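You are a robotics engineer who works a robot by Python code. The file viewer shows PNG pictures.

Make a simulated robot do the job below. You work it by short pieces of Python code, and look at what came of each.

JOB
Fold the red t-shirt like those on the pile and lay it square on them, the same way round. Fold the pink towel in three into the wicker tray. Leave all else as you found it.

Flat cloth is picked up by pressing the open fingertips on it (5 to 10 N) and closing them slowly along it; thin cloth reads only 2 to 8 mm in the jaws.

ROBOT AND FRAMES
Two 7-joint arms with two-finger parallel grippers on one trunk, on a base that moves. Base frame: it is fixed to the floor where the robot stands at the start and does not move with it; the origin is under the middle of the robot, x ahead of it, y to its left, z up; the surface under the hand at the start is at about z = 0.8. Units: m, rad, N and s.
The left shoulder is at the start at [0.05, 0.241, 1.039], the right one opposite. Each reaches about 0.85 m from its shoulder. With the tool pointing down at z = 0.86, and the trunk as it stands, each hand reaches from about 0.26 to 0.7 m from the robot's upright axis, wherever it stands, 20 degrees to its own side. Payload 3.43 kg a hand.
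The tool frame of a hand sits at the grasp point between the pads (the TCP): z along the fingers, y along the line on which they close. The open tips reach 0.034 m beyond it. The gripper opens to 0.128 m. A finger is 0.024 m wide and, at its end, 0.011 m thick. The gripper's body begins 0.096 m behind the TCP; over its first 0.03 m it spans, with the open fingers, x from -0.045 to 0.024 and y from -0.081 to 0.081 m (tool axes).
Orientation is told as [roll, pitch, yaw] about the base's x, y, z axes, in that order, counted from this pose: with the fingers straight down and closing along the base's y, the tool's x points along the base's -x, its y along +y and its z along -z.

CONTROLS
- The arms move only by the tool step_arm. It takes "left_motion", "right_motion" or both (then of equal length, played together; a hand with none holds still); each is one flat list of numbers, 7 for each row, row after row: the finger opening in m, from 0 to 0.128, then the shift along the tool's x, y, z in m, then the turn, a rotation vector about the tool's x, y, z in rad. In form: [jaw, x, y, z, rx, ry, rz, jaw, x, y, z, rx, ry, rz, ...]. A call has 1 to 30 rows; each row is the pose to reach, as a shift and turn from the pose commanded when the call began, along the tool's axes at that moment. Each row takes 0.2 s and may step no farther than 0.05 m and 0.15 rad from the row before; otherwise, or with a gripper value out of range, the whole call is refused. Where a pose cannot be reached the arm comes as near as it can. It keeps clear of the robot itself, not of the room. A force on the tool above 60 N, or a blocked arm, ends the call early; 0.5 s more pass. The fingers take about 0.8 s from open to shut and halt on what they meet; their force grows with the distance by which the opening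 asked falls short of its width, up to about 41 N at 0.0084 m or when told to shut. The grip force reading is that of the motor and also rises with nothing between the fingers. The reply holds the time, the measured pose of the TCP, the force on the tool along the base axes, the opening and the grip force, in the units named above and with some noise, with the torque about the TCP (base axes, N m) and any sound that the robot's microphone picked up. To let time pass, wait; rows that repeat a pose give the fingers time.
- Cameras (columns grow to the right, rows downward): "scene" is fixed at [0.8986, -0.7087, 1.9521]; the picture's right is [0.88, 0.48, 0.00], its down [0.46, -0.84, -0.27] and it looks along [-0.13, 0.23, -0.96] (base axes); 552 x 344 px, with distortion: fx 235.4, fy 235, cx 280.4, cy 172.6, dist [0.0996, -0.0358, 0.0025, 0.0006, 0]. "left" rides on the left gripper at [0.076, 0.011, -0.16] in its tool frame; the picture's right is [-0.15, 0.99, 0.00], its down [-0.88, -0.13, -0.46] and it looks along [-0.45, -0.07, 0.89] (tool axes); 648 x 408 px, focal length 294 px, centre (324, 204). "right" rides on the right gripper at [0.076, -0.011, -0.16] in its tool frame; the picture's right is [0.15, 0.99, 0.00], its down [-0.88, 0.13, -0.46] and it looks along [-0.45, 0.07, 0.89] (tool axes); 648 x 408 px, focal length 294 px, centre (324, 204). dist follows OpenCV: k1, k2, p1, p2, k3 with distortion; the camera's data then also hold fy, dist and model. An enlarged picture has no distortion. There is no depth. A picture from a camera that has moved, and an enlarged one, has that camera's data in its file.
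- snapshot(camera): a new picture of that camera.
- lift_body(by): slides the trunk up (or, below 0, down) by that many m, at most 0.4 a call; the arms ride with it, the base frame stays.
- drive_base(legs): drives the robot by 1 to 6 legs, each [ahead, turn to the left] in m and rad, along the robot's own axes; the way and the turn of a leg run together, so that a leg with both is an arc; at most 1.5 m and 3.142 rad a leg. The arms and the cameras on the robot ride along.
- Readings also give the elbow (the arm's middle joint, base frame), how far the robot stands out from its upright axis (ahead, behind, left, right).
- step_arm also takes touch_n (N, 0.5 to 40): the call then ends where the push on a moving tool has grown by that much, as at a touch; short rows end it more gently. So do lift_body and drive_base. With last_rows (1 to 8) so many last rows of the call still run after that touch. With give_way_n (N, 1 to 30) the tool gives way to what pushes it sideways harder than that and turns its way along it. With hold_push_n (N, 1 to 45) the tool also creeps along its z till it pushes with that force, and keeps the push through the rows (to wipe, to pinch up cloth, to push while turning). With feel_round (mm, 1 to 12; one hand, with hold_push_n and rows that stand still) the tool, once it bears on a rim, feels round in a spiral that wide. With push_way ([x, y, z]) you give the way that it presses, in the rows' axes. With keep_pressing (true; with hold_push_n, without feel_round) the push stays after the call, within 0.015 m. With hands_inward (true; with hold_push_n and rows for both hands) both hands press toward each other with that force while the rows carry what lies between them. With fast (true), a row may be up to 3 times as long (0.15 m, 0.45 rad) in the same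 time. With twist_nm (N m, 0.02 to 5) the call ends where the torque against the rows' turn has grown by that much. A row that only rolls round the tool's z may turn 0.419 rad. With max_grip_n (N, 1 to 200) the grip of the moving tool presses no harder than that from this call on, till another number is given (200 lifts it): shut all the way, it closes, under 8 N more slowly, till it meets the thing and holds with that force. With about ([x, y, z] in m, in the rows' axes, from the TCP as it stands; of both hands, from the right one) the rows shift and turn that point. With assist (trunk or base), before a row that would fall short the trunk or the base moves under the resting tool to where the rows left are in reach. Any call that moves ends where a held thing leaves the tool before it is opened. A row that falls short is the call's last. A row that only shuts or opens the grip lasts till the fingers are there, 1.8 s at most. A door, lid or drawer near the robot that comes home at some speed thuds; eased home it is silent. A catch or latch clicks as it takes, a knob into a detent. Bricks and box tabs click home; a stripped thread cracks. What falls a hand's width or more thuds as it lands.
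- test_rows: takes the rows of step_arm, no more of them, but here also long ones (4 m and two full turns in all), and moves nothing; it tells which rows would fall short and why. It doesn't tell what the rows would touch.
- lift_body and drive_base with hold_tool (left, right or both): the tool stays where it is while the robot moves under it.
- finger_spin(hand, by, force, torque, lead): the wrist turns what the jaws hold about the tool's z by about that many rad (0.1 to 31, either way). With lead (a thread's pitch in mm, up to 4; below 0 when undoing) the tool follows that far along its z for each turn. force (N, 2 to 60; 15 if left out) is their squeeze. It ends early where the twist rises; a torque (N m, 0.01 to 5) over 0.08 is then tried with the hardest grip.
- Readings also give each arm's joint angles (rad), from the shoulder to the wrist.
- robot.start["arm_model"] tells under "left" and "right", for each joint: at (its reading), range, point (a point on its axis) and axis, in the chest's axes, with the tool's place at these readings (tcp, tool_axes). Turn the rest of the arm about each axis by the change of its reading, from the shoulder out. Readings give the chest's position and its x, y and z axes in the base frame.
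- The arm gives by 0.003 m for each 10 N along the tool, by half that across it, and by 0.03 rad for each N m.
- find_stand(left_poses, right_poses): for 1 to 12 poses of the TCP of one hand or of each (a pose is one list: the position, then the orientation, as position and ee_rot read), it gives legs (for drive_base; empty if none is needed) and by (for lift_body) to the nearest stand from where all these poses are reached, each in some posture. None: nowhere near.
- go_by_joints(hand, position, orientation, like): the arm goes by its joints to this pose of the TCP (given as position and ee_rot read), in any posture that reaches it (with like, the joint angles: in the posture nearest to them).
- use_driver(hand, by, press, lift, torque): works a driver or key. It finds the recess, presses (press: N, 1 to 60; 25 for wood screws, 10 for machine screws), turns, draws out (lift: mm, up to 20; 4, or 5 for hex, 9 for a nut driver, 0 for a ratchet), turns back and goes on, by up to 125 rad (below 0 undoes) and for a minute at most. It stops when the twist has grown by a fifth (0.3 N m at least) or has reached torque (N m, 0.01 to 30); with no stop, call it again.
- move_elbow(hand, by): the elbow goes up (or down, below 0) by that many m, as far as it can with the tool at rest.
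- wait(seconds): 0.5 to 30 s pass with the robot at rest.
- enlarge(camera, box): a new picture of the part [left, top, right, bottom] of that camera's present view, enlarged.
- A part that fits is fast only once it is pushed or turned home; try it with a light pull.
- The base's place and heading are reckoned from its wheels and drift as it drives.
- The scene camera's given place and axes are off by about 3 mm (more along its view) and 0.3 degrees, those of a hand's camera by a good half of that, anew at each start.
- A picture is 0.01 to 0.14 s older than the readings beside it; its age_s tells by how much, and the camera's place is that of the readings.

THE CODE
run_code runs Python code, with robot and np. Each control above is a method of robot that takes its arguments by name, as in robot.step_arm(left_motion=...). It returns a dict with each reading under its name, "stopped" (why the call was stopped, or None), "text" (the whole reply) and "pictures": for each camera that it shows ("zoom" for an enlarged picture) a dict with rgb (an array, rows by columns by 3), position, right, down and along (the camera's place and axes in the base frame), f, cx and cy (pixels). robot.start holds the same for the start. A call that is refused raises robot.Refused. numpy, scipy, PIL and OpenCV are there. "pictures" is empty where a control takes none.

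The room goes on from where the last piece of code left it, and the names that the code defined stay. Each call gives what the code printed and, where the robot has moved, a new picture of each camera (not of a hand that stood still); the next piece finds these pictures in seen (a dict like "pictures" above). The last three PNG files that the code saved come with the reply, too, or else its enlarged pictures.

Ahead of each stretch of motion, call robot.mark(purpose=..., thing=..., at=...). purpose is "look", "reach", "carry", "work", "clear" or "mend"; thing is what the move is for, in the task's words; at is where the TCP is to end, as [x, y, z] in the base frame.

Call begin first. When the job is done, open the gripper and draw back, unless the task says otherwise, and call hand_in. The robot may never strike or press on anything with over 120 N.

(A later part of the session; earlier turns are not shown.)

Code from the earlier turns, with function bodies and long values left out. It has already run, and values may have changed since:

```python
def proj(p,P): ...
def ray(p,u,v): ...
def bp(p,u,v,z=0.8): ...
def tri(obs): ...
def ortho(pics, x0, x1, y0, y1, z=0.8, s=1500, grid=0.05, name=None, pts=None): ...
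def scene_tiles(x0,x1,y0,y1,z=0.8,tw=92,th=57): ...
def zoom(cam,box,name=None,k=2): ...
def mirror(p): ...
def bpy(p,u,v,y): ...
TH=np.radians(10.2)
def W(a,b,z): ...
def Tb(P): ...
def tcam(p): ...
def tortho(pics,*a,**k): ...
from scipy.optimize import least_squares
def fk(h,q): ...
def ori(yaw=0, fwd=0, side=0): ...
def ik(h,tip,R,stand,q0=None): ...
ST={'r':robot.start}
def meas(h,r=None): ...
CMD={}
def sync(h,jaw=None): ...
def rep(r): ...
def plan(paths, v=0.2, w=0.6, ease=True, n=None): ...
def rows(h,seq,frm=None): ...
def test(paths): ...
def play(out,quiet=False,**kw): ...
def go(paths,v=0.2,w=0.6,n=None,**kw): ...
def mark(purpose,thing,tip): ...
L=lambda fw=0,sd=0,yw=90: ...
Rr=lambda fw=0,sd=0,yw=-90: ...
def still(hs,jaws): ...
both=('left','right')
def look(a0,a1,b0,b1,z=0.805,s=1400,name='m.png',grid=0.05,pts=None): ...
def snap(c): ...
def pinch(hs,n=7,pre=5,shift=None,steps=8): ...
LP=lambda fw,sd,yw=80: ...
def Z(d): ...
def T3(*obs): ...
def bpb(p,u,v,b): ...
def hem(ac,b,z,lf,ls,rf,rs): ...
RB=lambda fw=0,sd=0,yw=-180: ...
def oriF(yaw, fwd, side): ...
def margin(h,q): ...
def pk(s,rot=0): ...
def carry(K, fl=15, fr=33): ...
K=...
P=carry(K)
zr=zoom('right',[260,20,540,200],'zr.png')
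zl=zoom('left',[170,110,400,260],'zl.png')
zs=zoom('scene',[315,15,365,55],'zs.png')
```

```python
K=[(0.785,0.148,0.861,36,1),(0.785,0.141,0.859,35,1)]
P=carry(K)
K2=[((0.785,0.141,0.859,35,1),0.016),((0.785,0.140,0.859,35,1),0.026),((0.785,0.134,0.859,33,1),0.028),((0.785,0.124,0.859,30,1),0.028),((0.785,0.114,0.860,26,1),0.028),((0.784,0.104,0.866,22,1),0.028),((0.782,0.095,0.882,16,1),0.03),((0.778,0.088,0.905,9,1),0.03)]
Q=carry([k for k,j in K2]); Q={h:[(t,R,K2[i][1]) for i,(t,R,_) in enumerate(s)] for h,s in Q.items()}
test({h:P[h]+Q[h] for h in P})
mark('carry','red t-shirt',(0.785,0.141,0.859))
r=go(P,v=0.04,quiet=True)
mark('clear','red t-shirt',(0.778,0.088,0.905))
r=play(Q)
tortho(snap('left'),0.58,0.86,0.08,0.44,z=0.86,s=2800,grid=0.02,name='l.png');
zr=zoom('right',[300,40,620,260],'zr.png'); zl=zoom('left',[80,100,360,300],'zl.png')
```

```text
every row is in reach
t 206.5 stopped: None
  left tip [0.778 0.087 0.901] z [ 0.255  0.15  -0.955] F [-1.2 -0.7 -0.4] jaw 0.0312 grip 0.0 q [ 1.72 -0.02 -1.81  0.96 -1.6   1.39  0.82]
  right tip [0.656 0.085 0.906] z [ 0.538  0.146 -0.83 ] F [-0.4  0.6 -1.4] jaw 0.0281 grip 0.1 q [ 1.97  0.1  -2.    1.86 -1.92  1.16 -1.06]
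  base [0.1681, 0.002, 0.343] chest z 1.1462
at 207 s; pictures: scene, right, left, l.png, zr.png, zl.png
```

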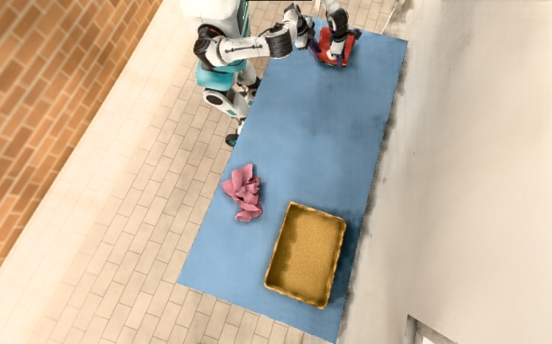

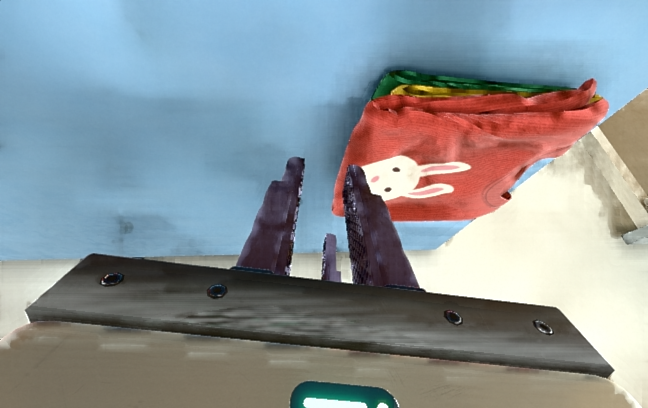

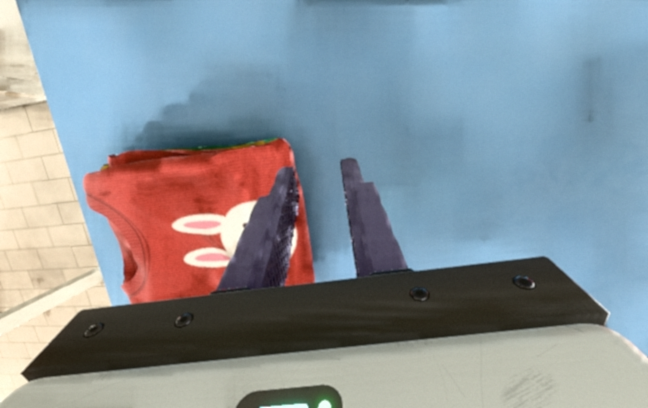

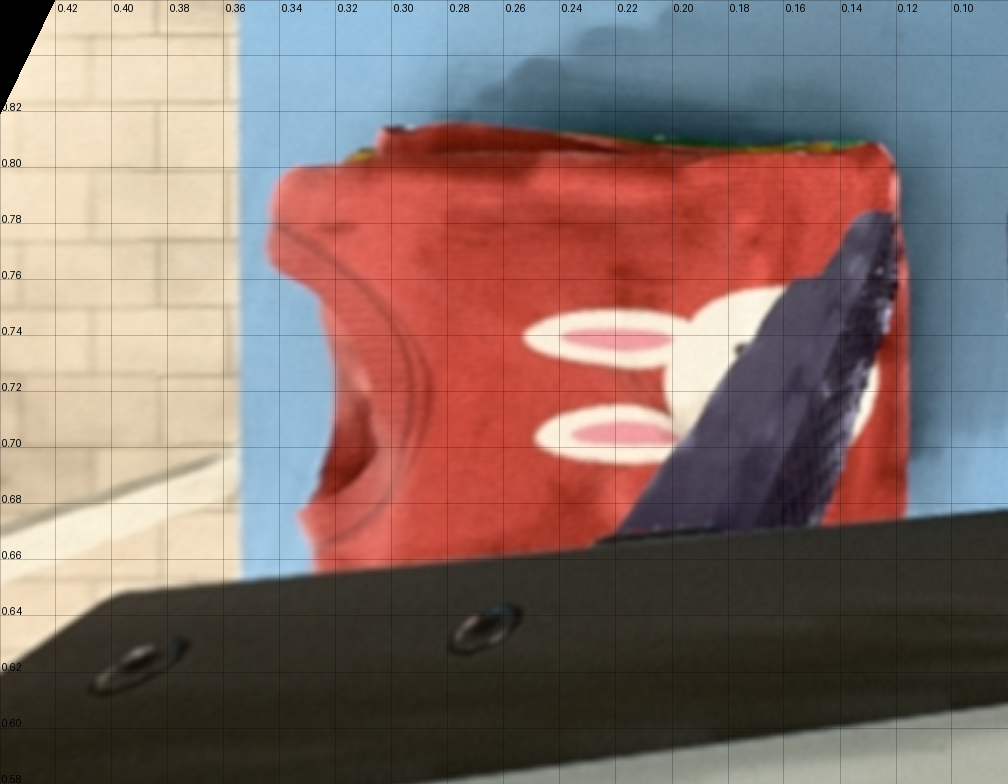

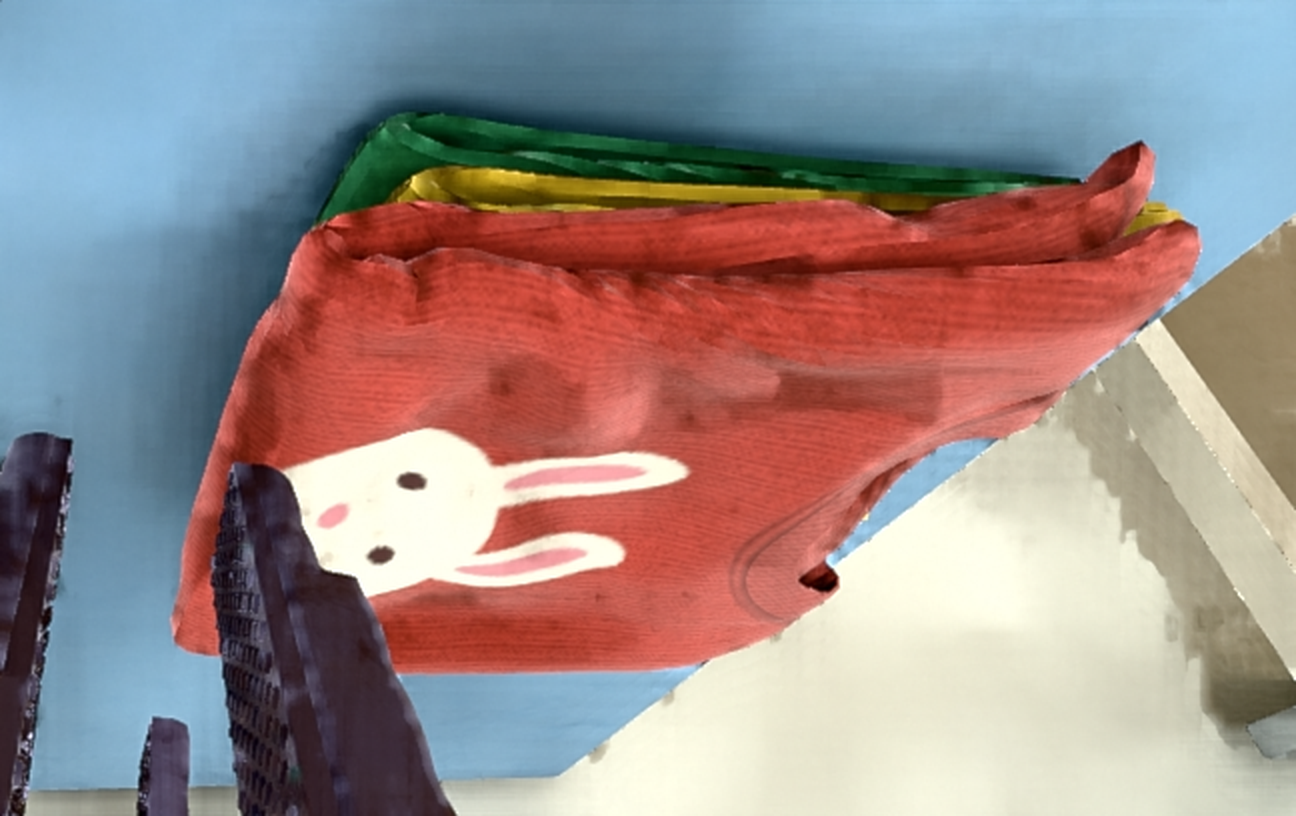

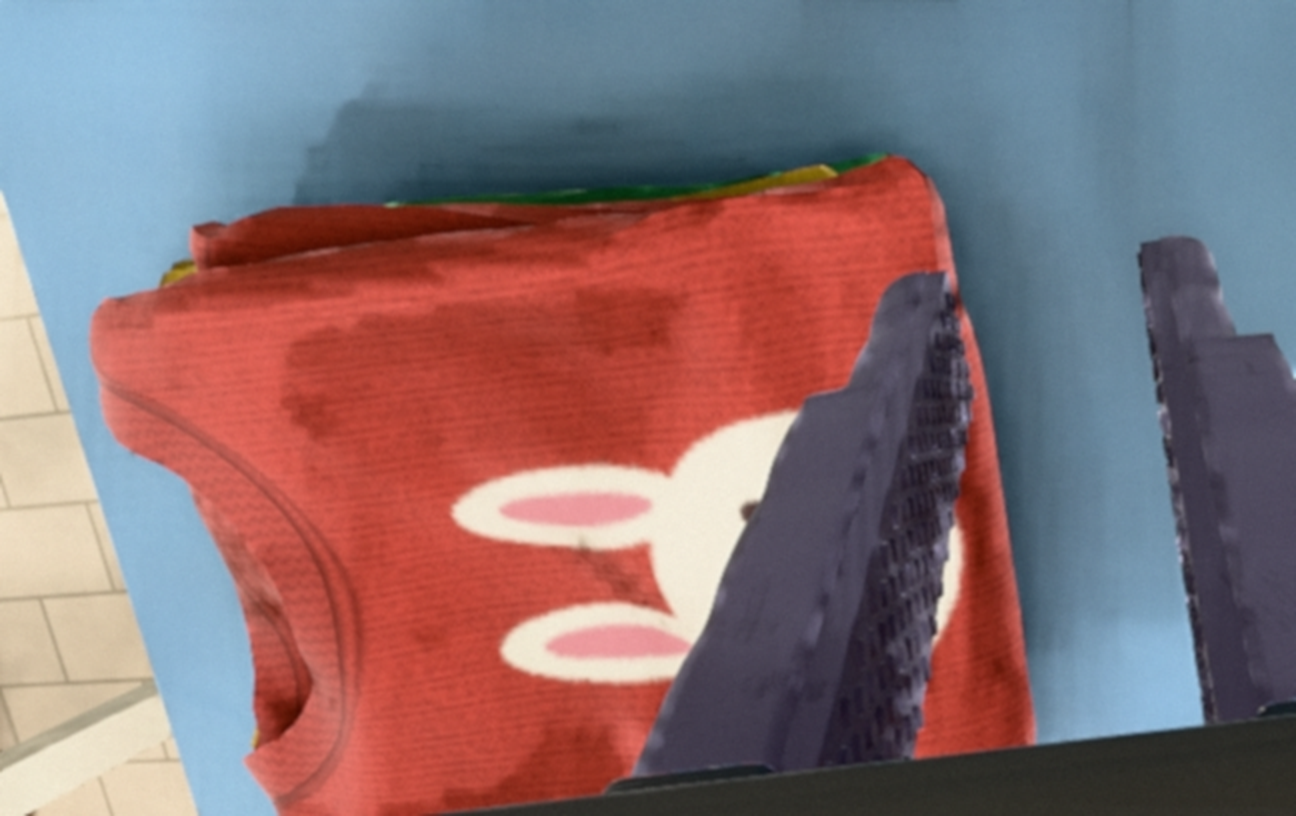

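```python
print('far ear',T3((zl,452,512),(zr,625,550)))
print('near ear',T3((zl,500,652),(zr,690,470)))
print('fold far corner',T3((zl,925,172),(zr,175,635)))
print('far collar tip',T3((zl,110,435),(zr,838,580)))
print('far eye',T3((zl,750,512),(zr,381,554)))
print('near collar tip',T3((zl,247,762),(zr,1060,398)))
for z in (0.84,0.85,0.86,0.87): print(z,'near fold',Tb(bp(zr,315/2,228/2,z)),'near shoulder',Tb(bp(zr,1198/2,235/2,z)),'hem corner',Tb(bp(zr,1143/2,143/2,z)))
print('yellow fold near',Tb(bp(zr,412/2,178/2,0.83)),'green',Tb(bp(zr,390/2,118/2,0.812)))
```

```text
far ear (array([0.741, 0.25 , 0.861]), [array([ 3. , -1.1]), array([2.2, 1.1])])
near ear (array([0.704, 0.249, 0.858]), [array([ 2.2, -1. ]), array([2., 1.])])
fold far corner (array([0.805, 0.123, 0.855]), [array([ 1.9, -0.4]), array([1.2, 0.3])])
far collar tip (array([0.767, 0.347, 0.855]), [array([ 5. , -1.7]), array([3.2, 1.9])])
far eye (array([0.737, 0.171, 0.866]), [array([ 3.7, -1.1]), array([2.8, 1.1])])
near collar tip (array([0.674, 0.339, 0.854]), [array([ 0.9, -0.5]), array([1. , 0.5])])
0.84 near fold [0.645 0.127 0.84 ] near shoulder [0.631 0.342 0.84 ] hem corner [0.609 0.301 0.84 ]
0.85 near fold [0.637 0.122 0.85 ] near shoulder [0.623 0.326 0.85 ] hem corner [0.602 0.288 0.85 ]
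0.86 near fold [0.628 0.118 0.86 ] near shoulder [0.615 0.31  0.86 ] hem corner [0.596 0.274 0.86 ]
0.87 near fold [0.62  0.114 0.87 ] near shoulder [0.607 0.294 0.87 ] hem corner [0.589 0.261 0.87 ]
yellow fold near [0.639 0.148 0.83 ] green [0.637 0.146 0.812]
at 207 s; pictures: none, as the robot has not moved
```

```python
def carryj(K,j):
    P=carry(K); return {h:[(t,R,j) for t,R,_ in s] for h,s in P.items()}
K=[(0.78,0.084,0.87,3,0),(0.78,0.085,0.841,0,0)]
K2=[(0.779,0.111,0.841,0,0)]
test(carryj(K+K2,0.03))
mark('work','red t-shirt',(0.779,0.111,0.841))
r=go(carryj(K,0.03),v=0.09,quiet=True)
r=go(carryj(K2,0.03),v=0.03)
mark('clear','red t-shirt',(0.76,0.04,0.92))
r=go(carryj([(0.778,0.095,0.848,0,0),(0.765,0.05,0.91,-3,0)],0.03),v=0.13)
tortho(snap('left'),0.58,0.86,0.08,0.44,z=0.858,s=2800,grid=0.02,name='l.png');
zr=zoom('right',[340,40,648,270],'zr.png'); zl=zoom('left',[20,100,320,310],'zl.png')
```

```text
every row is in reach
t 209.6 stopped: None
  left tip [0.779 0.11  0.838] z [ 0.255 -0.003 -0.967] F [ 0.8 -1.8 -0.6] jaw 0.0308 grip 0.1 q [ 1.6   0.15 -1.8   1.07 -1.62  1.2   0.78]
  right tip [0.656 0.11  0.842] z [ 0.545 -0.    -0.839] F [-0.5 -1.7 -1.1] jaw 0.0281 grip 0.0 q [ 1.84 -0.14 -2.09  1.6  -1.88  1.22 -1.11]
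  base [0.1681, 0.002, 0.343] chest z 1.1481
t 211.1 stopped: None
  left tip [0.765 0.049 0.907] z [ 0.257 -0.051 -0.965] F [-0.1 -1.9  0.2] jaw 0.0312 grip 0.0 q [ 1.7   0.08 -1.72  1.1  -1.56  1.29  0.87]
  right tip [0.643 0.049 0.912] z [ 0.538 -0.041 -0.842] F [-0.8  1.3 -1.8] jaw 0.0281 grip 0.1 q [ 2.02  0.04 -2.01  1.85 -1.77  1.31 -1.16]
  base [0.1681, 0.002, 0.343] chest z 1.1481
at 211 s; pictures: scene, right, left, l.png, zr.png, zl.png
```

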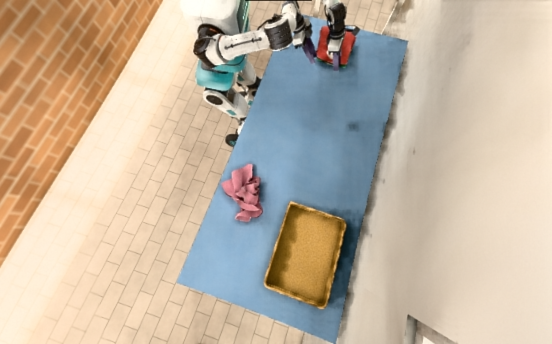

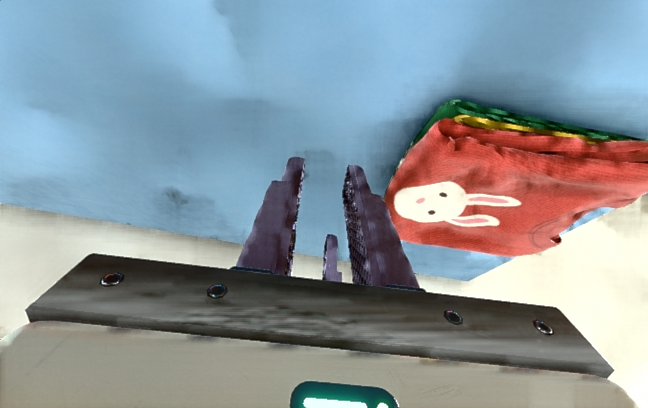

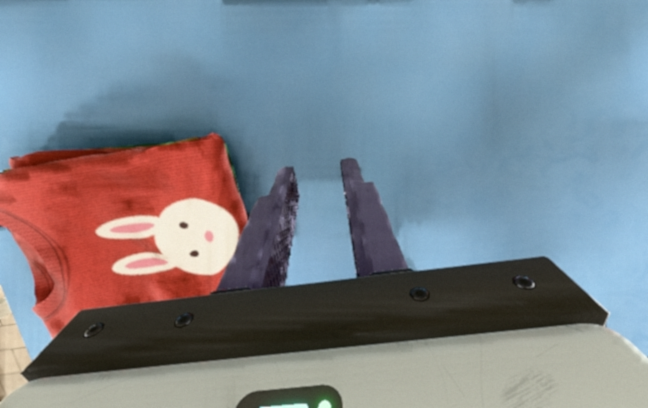

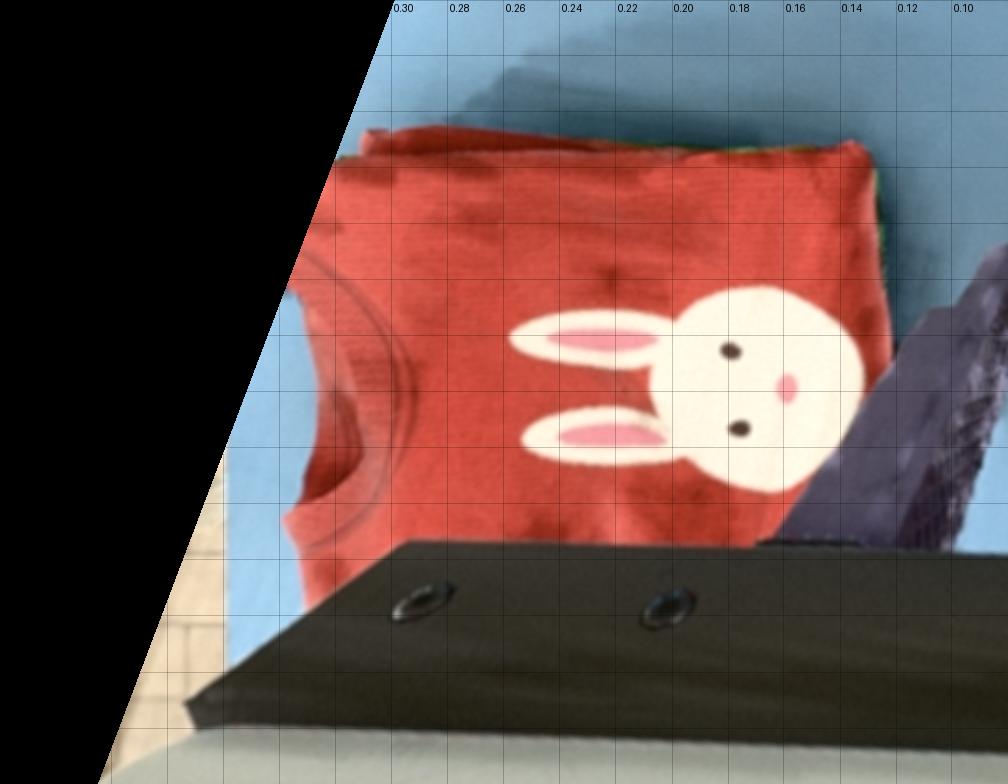

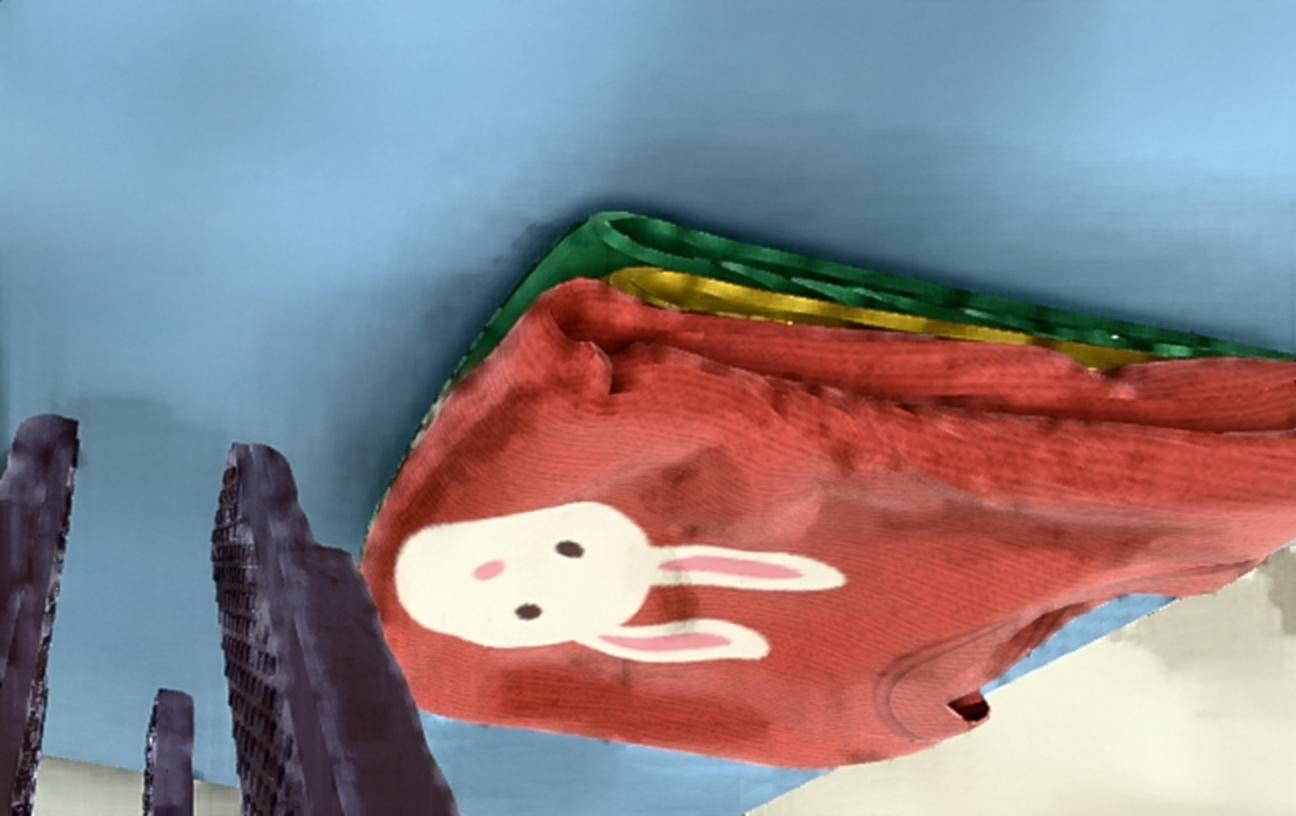

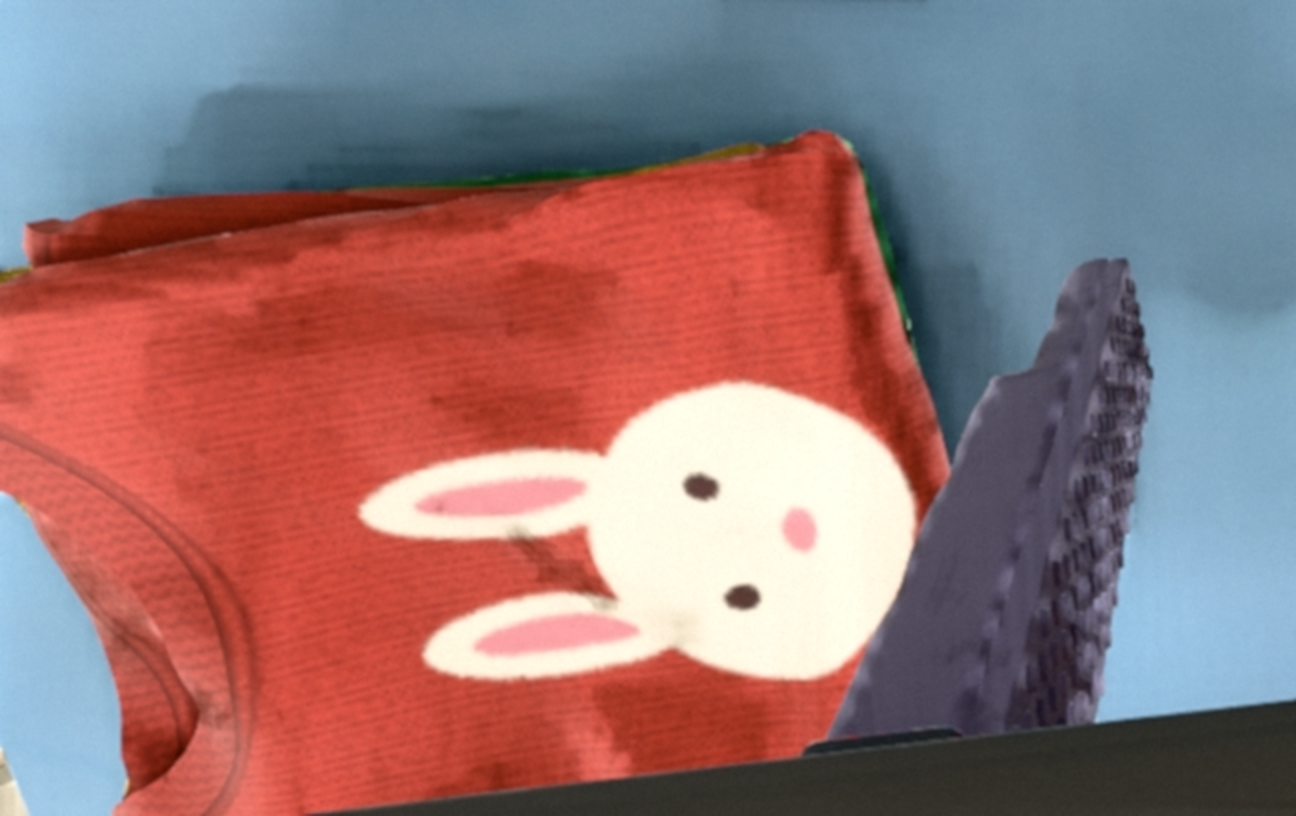

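```python
za=zoom('scene',[218,158,270,200],'t1.png'); zb=zoom('scene',[218,185,270,227],'t2.png')
sc=snap('scene')
print('wall base',[Tb(bp(sc,u,v,0)).round(2) for u,v in [(148,22),(75,150),(0,265)]])
tw=look(0.36,0.68,-0.88,-0.52,z=0.815,s=3000,grid=0.02)
```

```text
wall base [array([-1.16,  0.71,  0.  ]), array([-1.12, -0.71,  0.  ]), array([-1.13, -1.66,  0.  ])]
at 211 s; pictures: t1.png, t2.png, m.png
```

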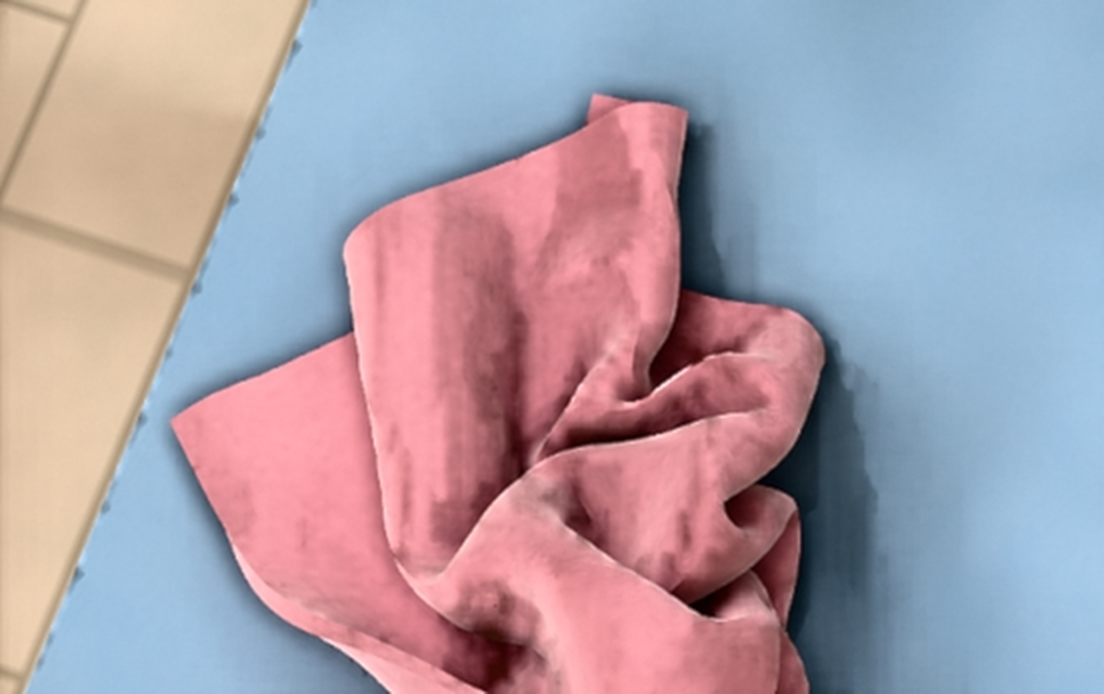

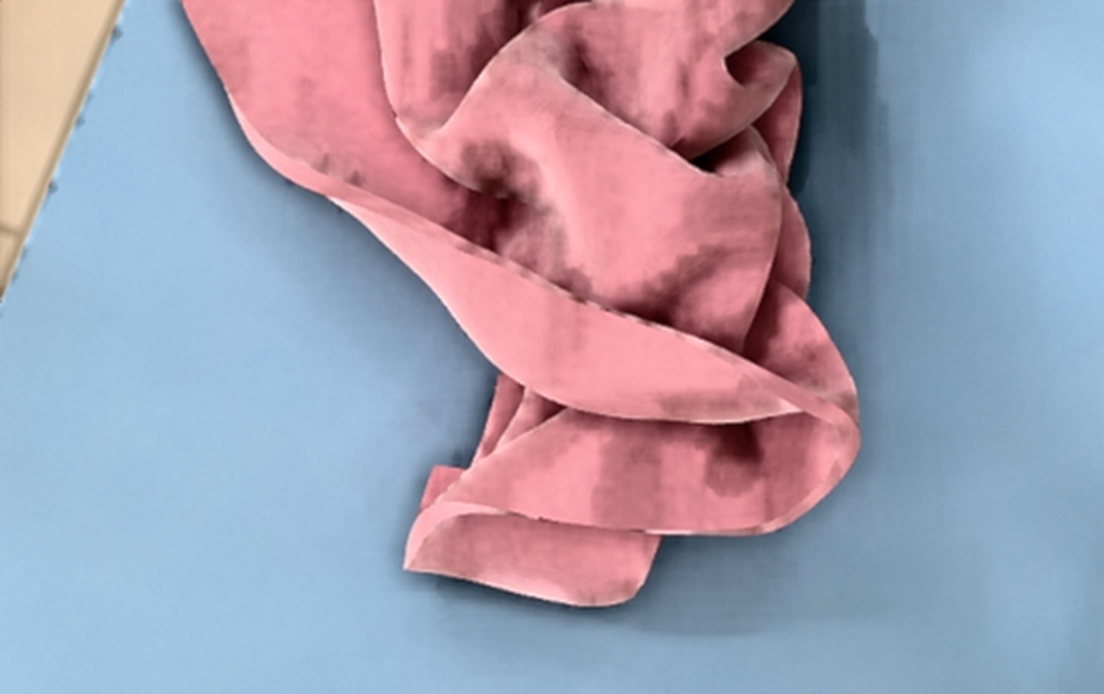

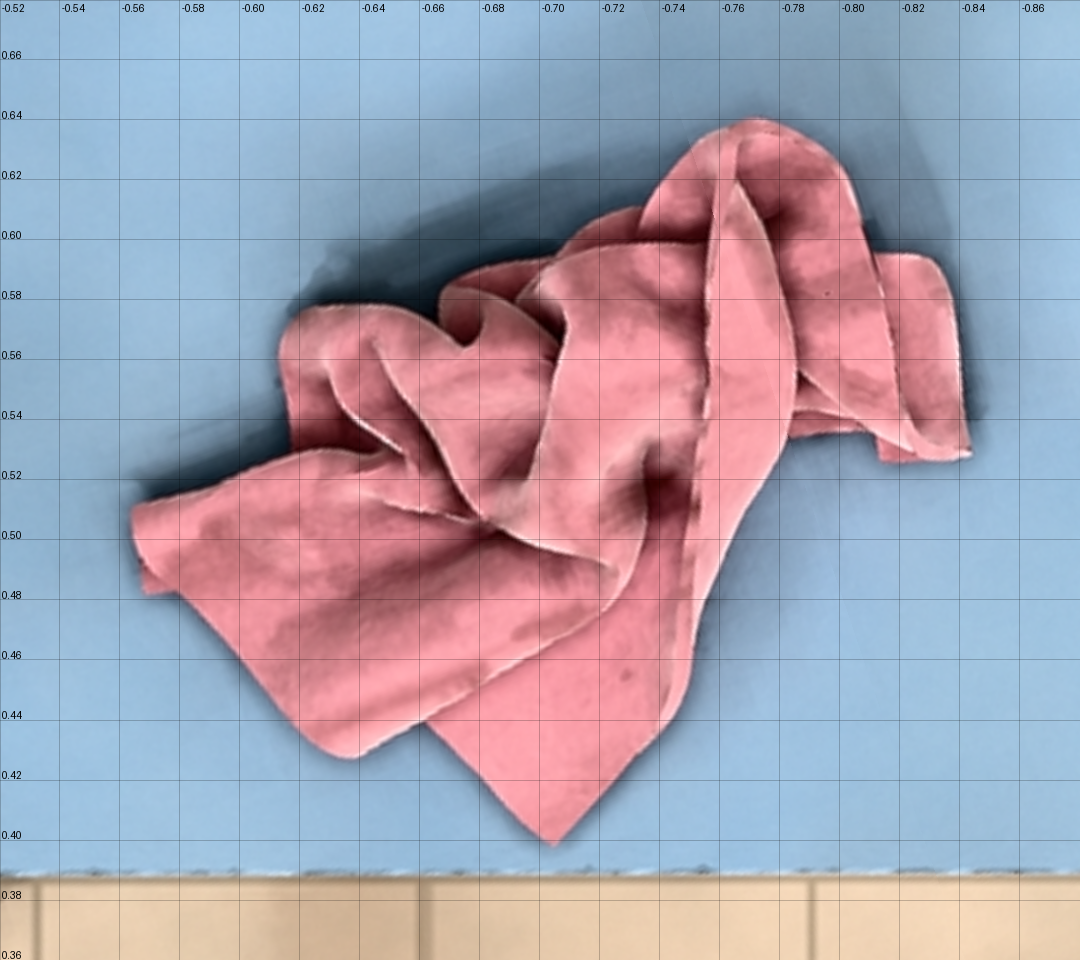

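```python
def base_now():
    x,y,h=ST['r']['robot x, y, heading']; p=Tb([x,y,0]); return p[0],p[1],np.degrees(h-TH)
def sim_legs(s,legs):
    a,b,h=s[0],s[1],np.radians(s[2])
    for l,t in legs:
        c=l if abs(t)<1e-6 else l*np.sin(t/2)/(t/2); a+=c*np.cos(h+t/2); b+=c*np.sin(h+t/2); h+=t
    return a,b,np.degrees(h)
s0=base_now(); print(s0)
goal=(0.10,-0.736,22.0)
def mk(x): return [[-0.2,np.radians(x[0])],[-x[1],0.0],[x[2],np.radians(goal[2]-s0[2]-x[0])]]
sol=least_squares(lambda x:np.r_[np.array(sim_legs(s0,mk(x))[:2])-goal[:2],0.02*(x[2]-0.1)],[78,0.6,0.1]); legs=mk(sol.x); print(np.round(legs,3),sim_legs(s0,legs))
def RB2T(p,s): return Z(s[2])@np.array(p,float)+[s[0],s[1],0]
P={'left':[((0.72,0.08,1.0),ori(175,8,0),0.036),(RB2T((0.47,0.13,1.03),s0),ori(158+s0[2],0,0),0.036)],
   'right':[((0.60,-0.03,0.99),ori(-50,18,0),0.036),(RB2T((0.36,-0.18,1.03),s0),ori(-157+s0[2],0,0),0.036)]}
test(P)
mark('reach','pink towel',(0.42,-0.705,0.80))
r=go(P,v=0.2,w=0.68)
T1=look(0.56,0.88,0.06,0.44,z=0.858,s=2800,grid=0.02,name='pile2.png')
```

```text
(np.float64(0.1657974511802687), np.float64(-0.027799553631783464), np.float64(9.452452372987239))
[[-0.2    1.406]
 [-0.646  0.   ]
 [ 0.1   -1.187]] (np.float64(0.10000000001215387), np.float64(-0.7359999999958654), np.float64(21.999999999999993))
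every row is in reach
t 215.7 stopped: None
  left tip [0.609 0.177 1.027] z [-0.003 -0.003 -1.   ] F [ 0.2 -2.3  0.4] jaw 0.0338 grip 0.1 q [ 1.93  0.53 -1.6   1.58 -1.25  1.72  0.67]
  right tip [ 0.552 -0.148  1.028] z [-0.007 -0.002 -1.   ] F [-0.8  2.3 -1.2] jaw 0.0353 grip 0.1 q [ 2.35  0.78 -1.97  2.05 -1.    1.5   0.74]
  base [0.1681, 0.002, 0.343] chest z 1.1487
at 216 s; pictures: scene, right, left, pile2.png
```

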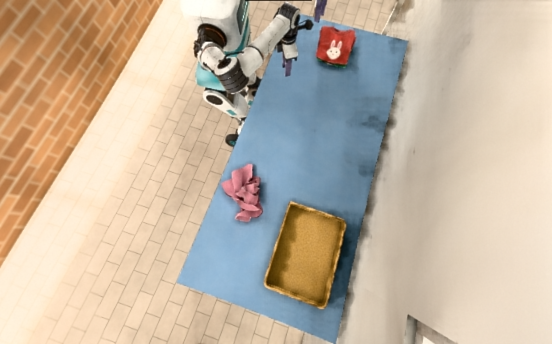

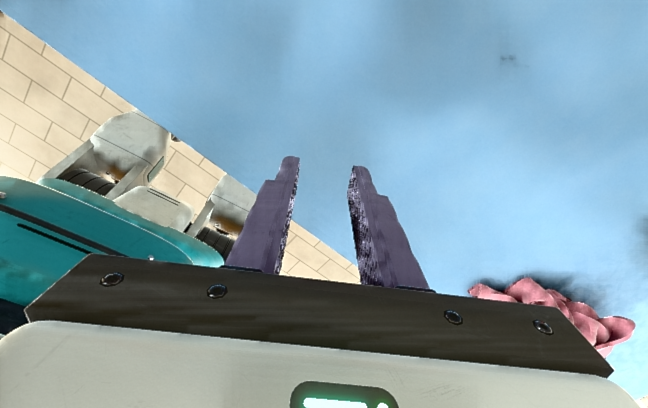

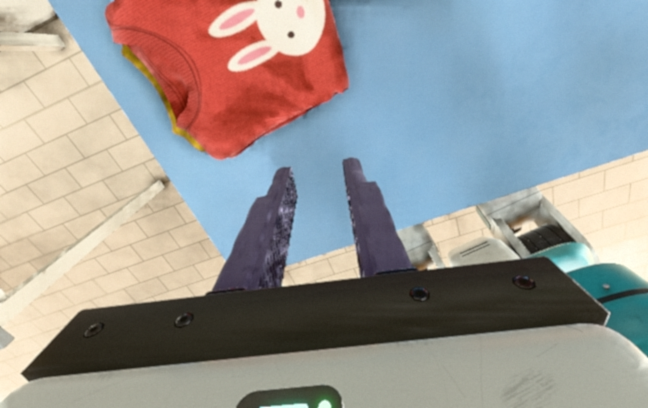

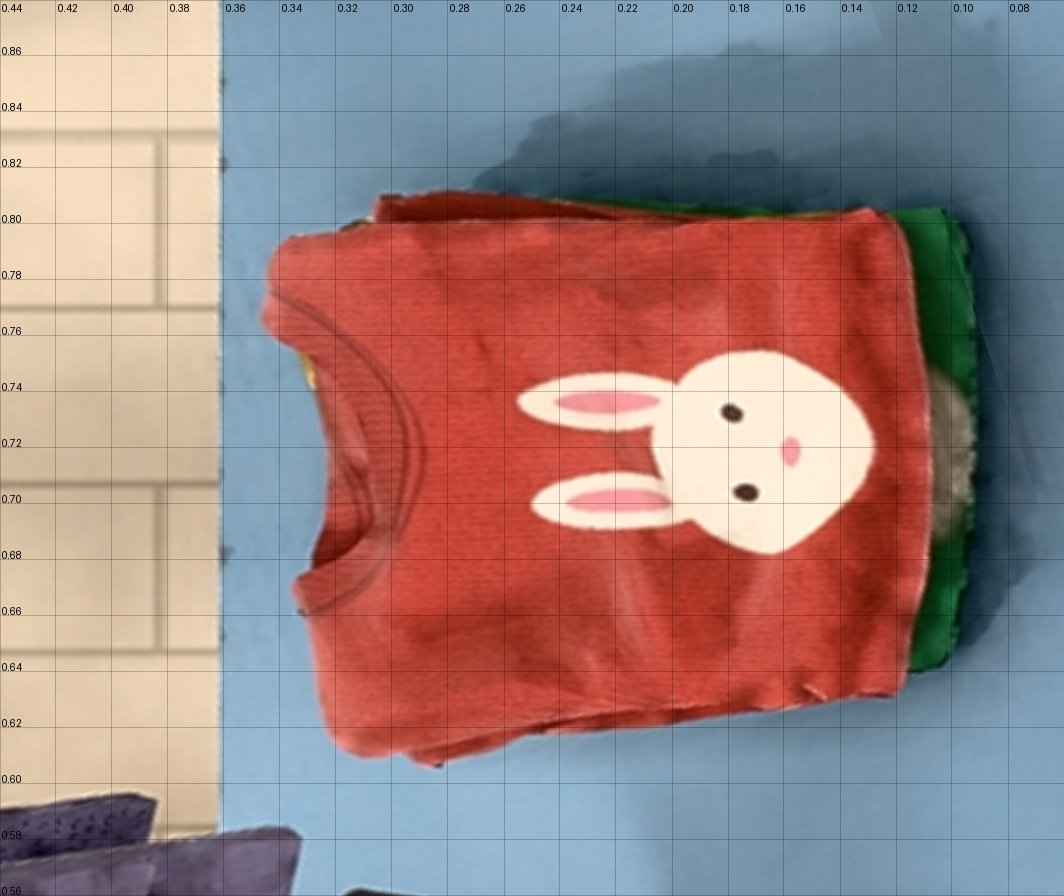

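```python
r=robot.drive_base(legs=[[float(a),float(b)] for a,b in legs]); rep(r); print(base_now(), Tb(r['chest position']))
for h in both: sync(h)
pl=snap('left'); pr=snap('right')
tortho(pl,0.34,0.70,-0.9,-0.5,z=0.805,s=2600,grid=0.02,name='l.png'); tortho(pr,0.34,0.70,-0.9,-0.5,z=0.805,s=2600,grid=0.02,name='r.png');
```

```text
t 225.8 stopped: None
  left tip [ 0.49  -0.444  1.027] z [-0.002 -0.005 -1.   ] F [-0.  -1.8 -0.5] jaw 0.0338 grip 0.1 q [ 1.93  0.53 -1.6   1.58 -1.25  1.72  0.67]
  right tip [ 0.506 -0.773  1.028] z [-0.006 -0.001 -1.   ] F [ 0.5  0.9 -0.5] jaw 0.0353 grip 0.0 q [ 2.35  0.78 -1.96  2.06 -1.    1.5   0.74]
  base [0.2346, -0.7113, 0.562] chest z 1.1487
(np.float64(0.10493191384026455), np.float64(-0.741602416027496), np.float64(22.000228086352266)) [ 0.106 -0.743  1.149]
at 226 s; pictures: scene, right, left, l.png, r.png
```

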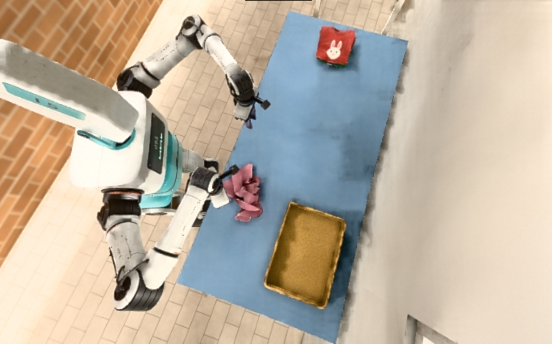

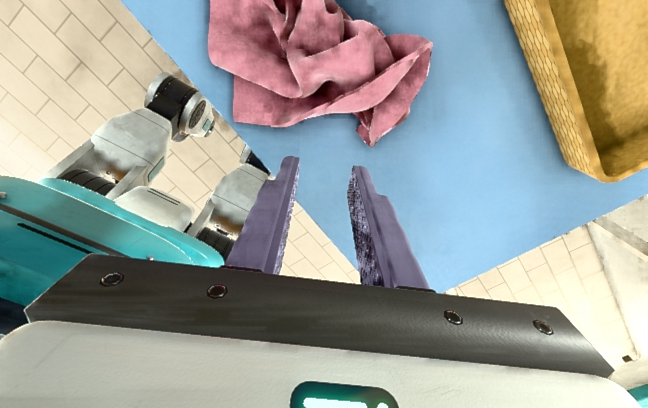

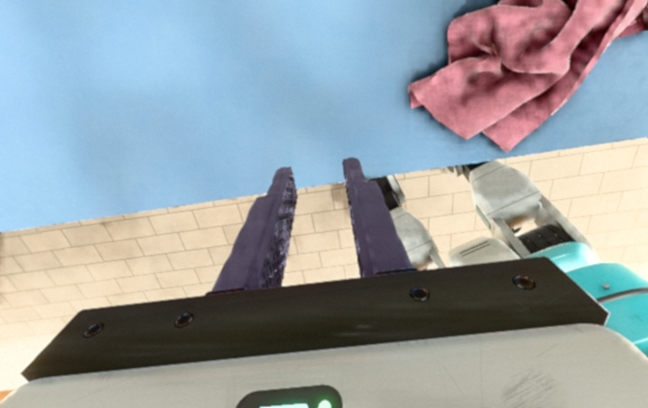

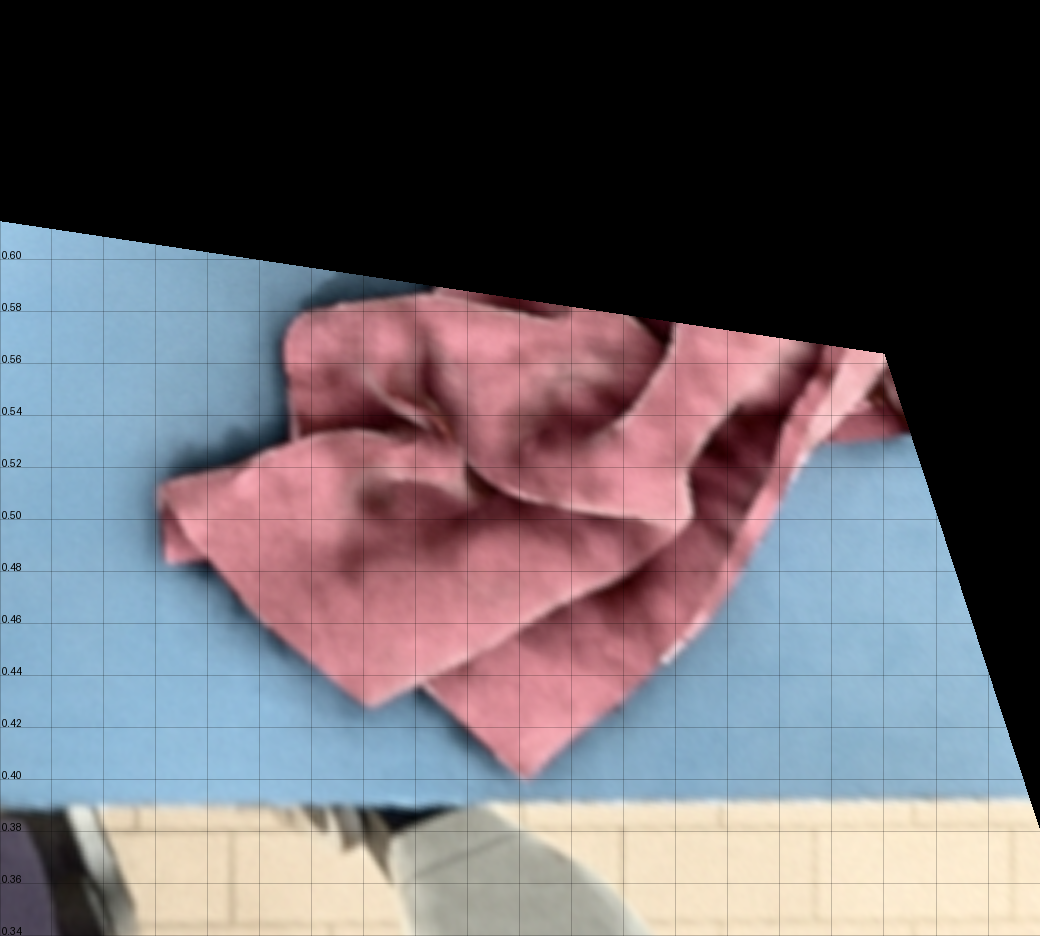

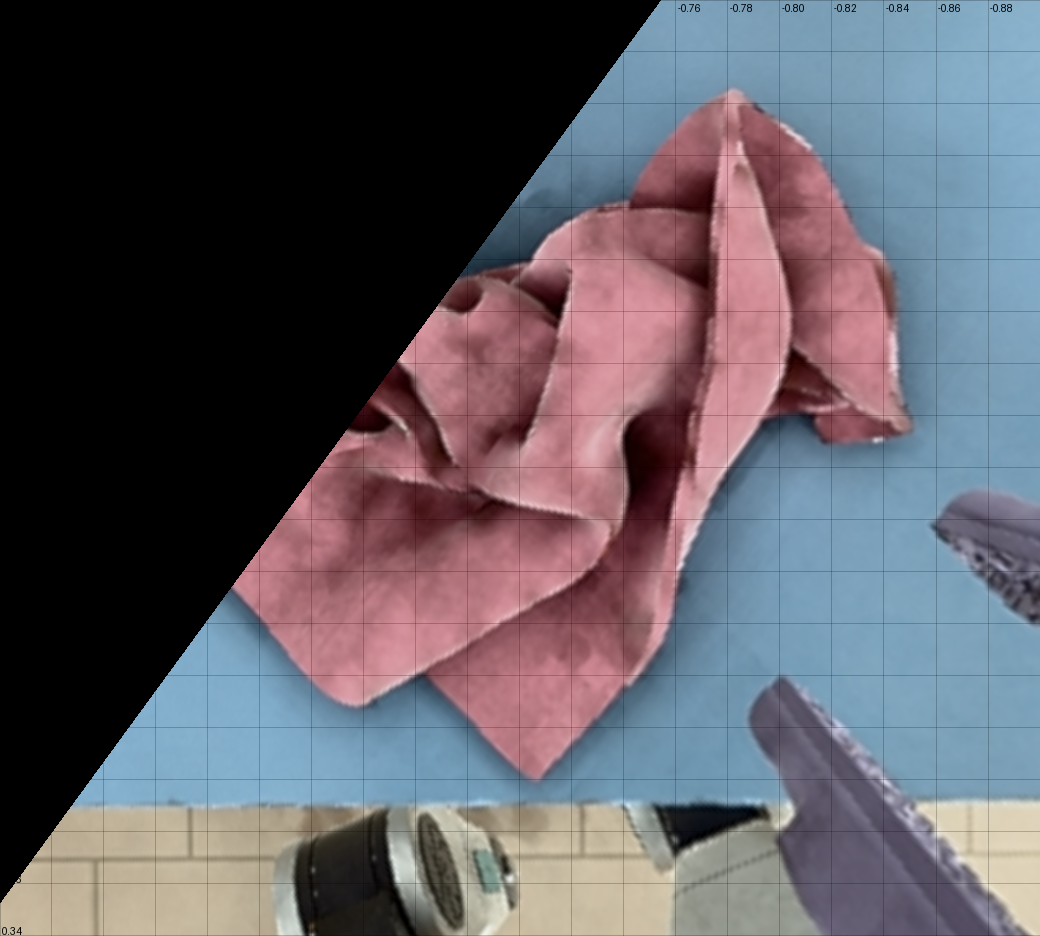

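```python
RA=ori(-134,0,0)
mark('reach','pink towel',(0.425,-0.706,0.80))
P={'right':[((0.44,-0.715,0.88),RA,0.032),((0.425,-0.706,0.814),RA,0.032)]}
test({'right':P['right']+[((0.425,-0.706,0.80),RA,0),((0.46,-0.71,1.0),ori(-120,0,5),0),((0.50,-0.72,1.2),ori(-100,10,20),0)]})
r=go(P,v=0.17,quiet=True)
mark('work','pink towel',(0.43,-0.71,0.80))
r=pinch(['right'],n=7,pre=5,shift={'right':(0.006,-0.006,0)})
zoom('right',[220,60,460,240],'zr.png');
```

```text
every row is in reach
t 231.4 stopped: None
  left tip [ 0.49  -0.444  1.027] z [-0.    -0.005 -1.   ] F [-0.5 -0.9  0. ] jaw 0.0338 grip 0.0 q [ 1.93  0.53 -1.6   1.58 -1.25  1.72  0.67]
  right tip [ 0.43  -0.711  0.804] z [ 0.002  0.002 -1.   ] F [-2.9  3.1  7.9] jaw 0.008 grip 17.8 q [ 1.94  0.38 -2.22  2.21 -1.58  0.97  1.3 ]
  base [0.2347, -0.7113, 0.562] chest z 1.1484
at 231 s; pictures: scene, right, zr.png
```

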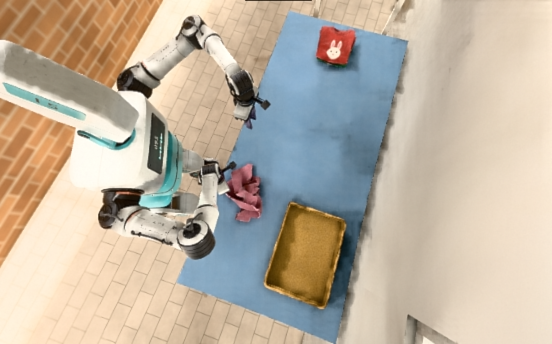

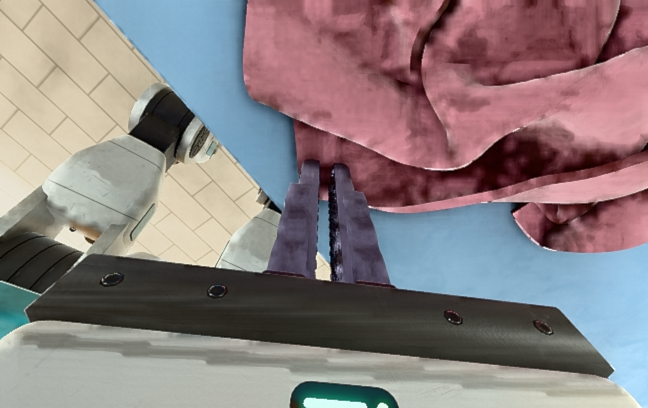

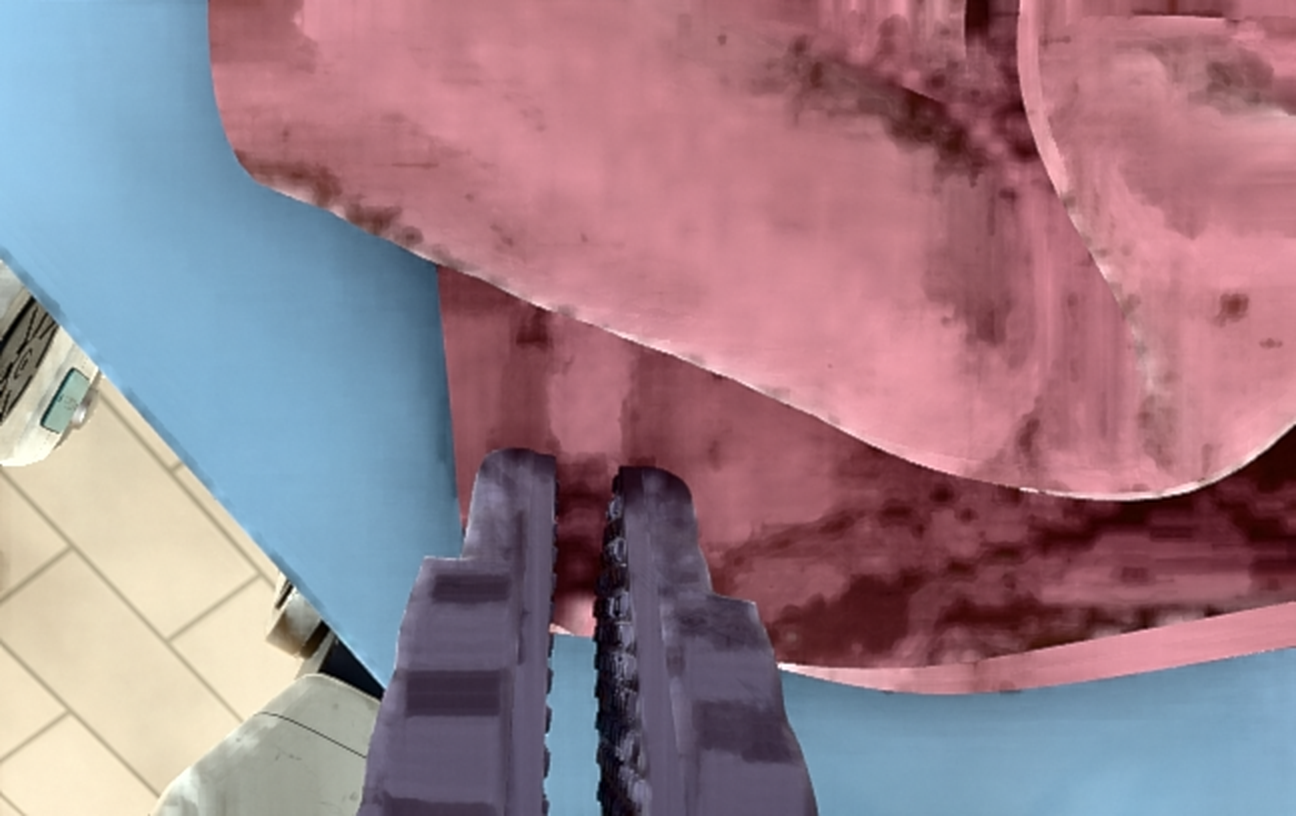

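```python
print(CMD)
p=snap('right'); 
from PIL import Image
Image.fromarray(p['rgb']).resize((1296,816)).save('r.png')
look(0.3,1.1,-1.2,-0.2,name='m.png')
```

```text
{'left': [array([ 0.49 , -0.444,  1.027]), array([[ 1.   , -0.003, -0.002],
       [-0.003, -1.   , -0.005],
       [-0.002,  0.005, -1.   ]]), np.float64(0.036)], 'right': [array([ 0.431, -0.711,  0.804]), array([[ 0.693,  0.721,  0.002],
       [ 0.721, -0.693,  0.002],
       [ 0.003,  0.   , -1.   ]]), 0.0]}
at 231 s; pictures: r.png, m.png
```

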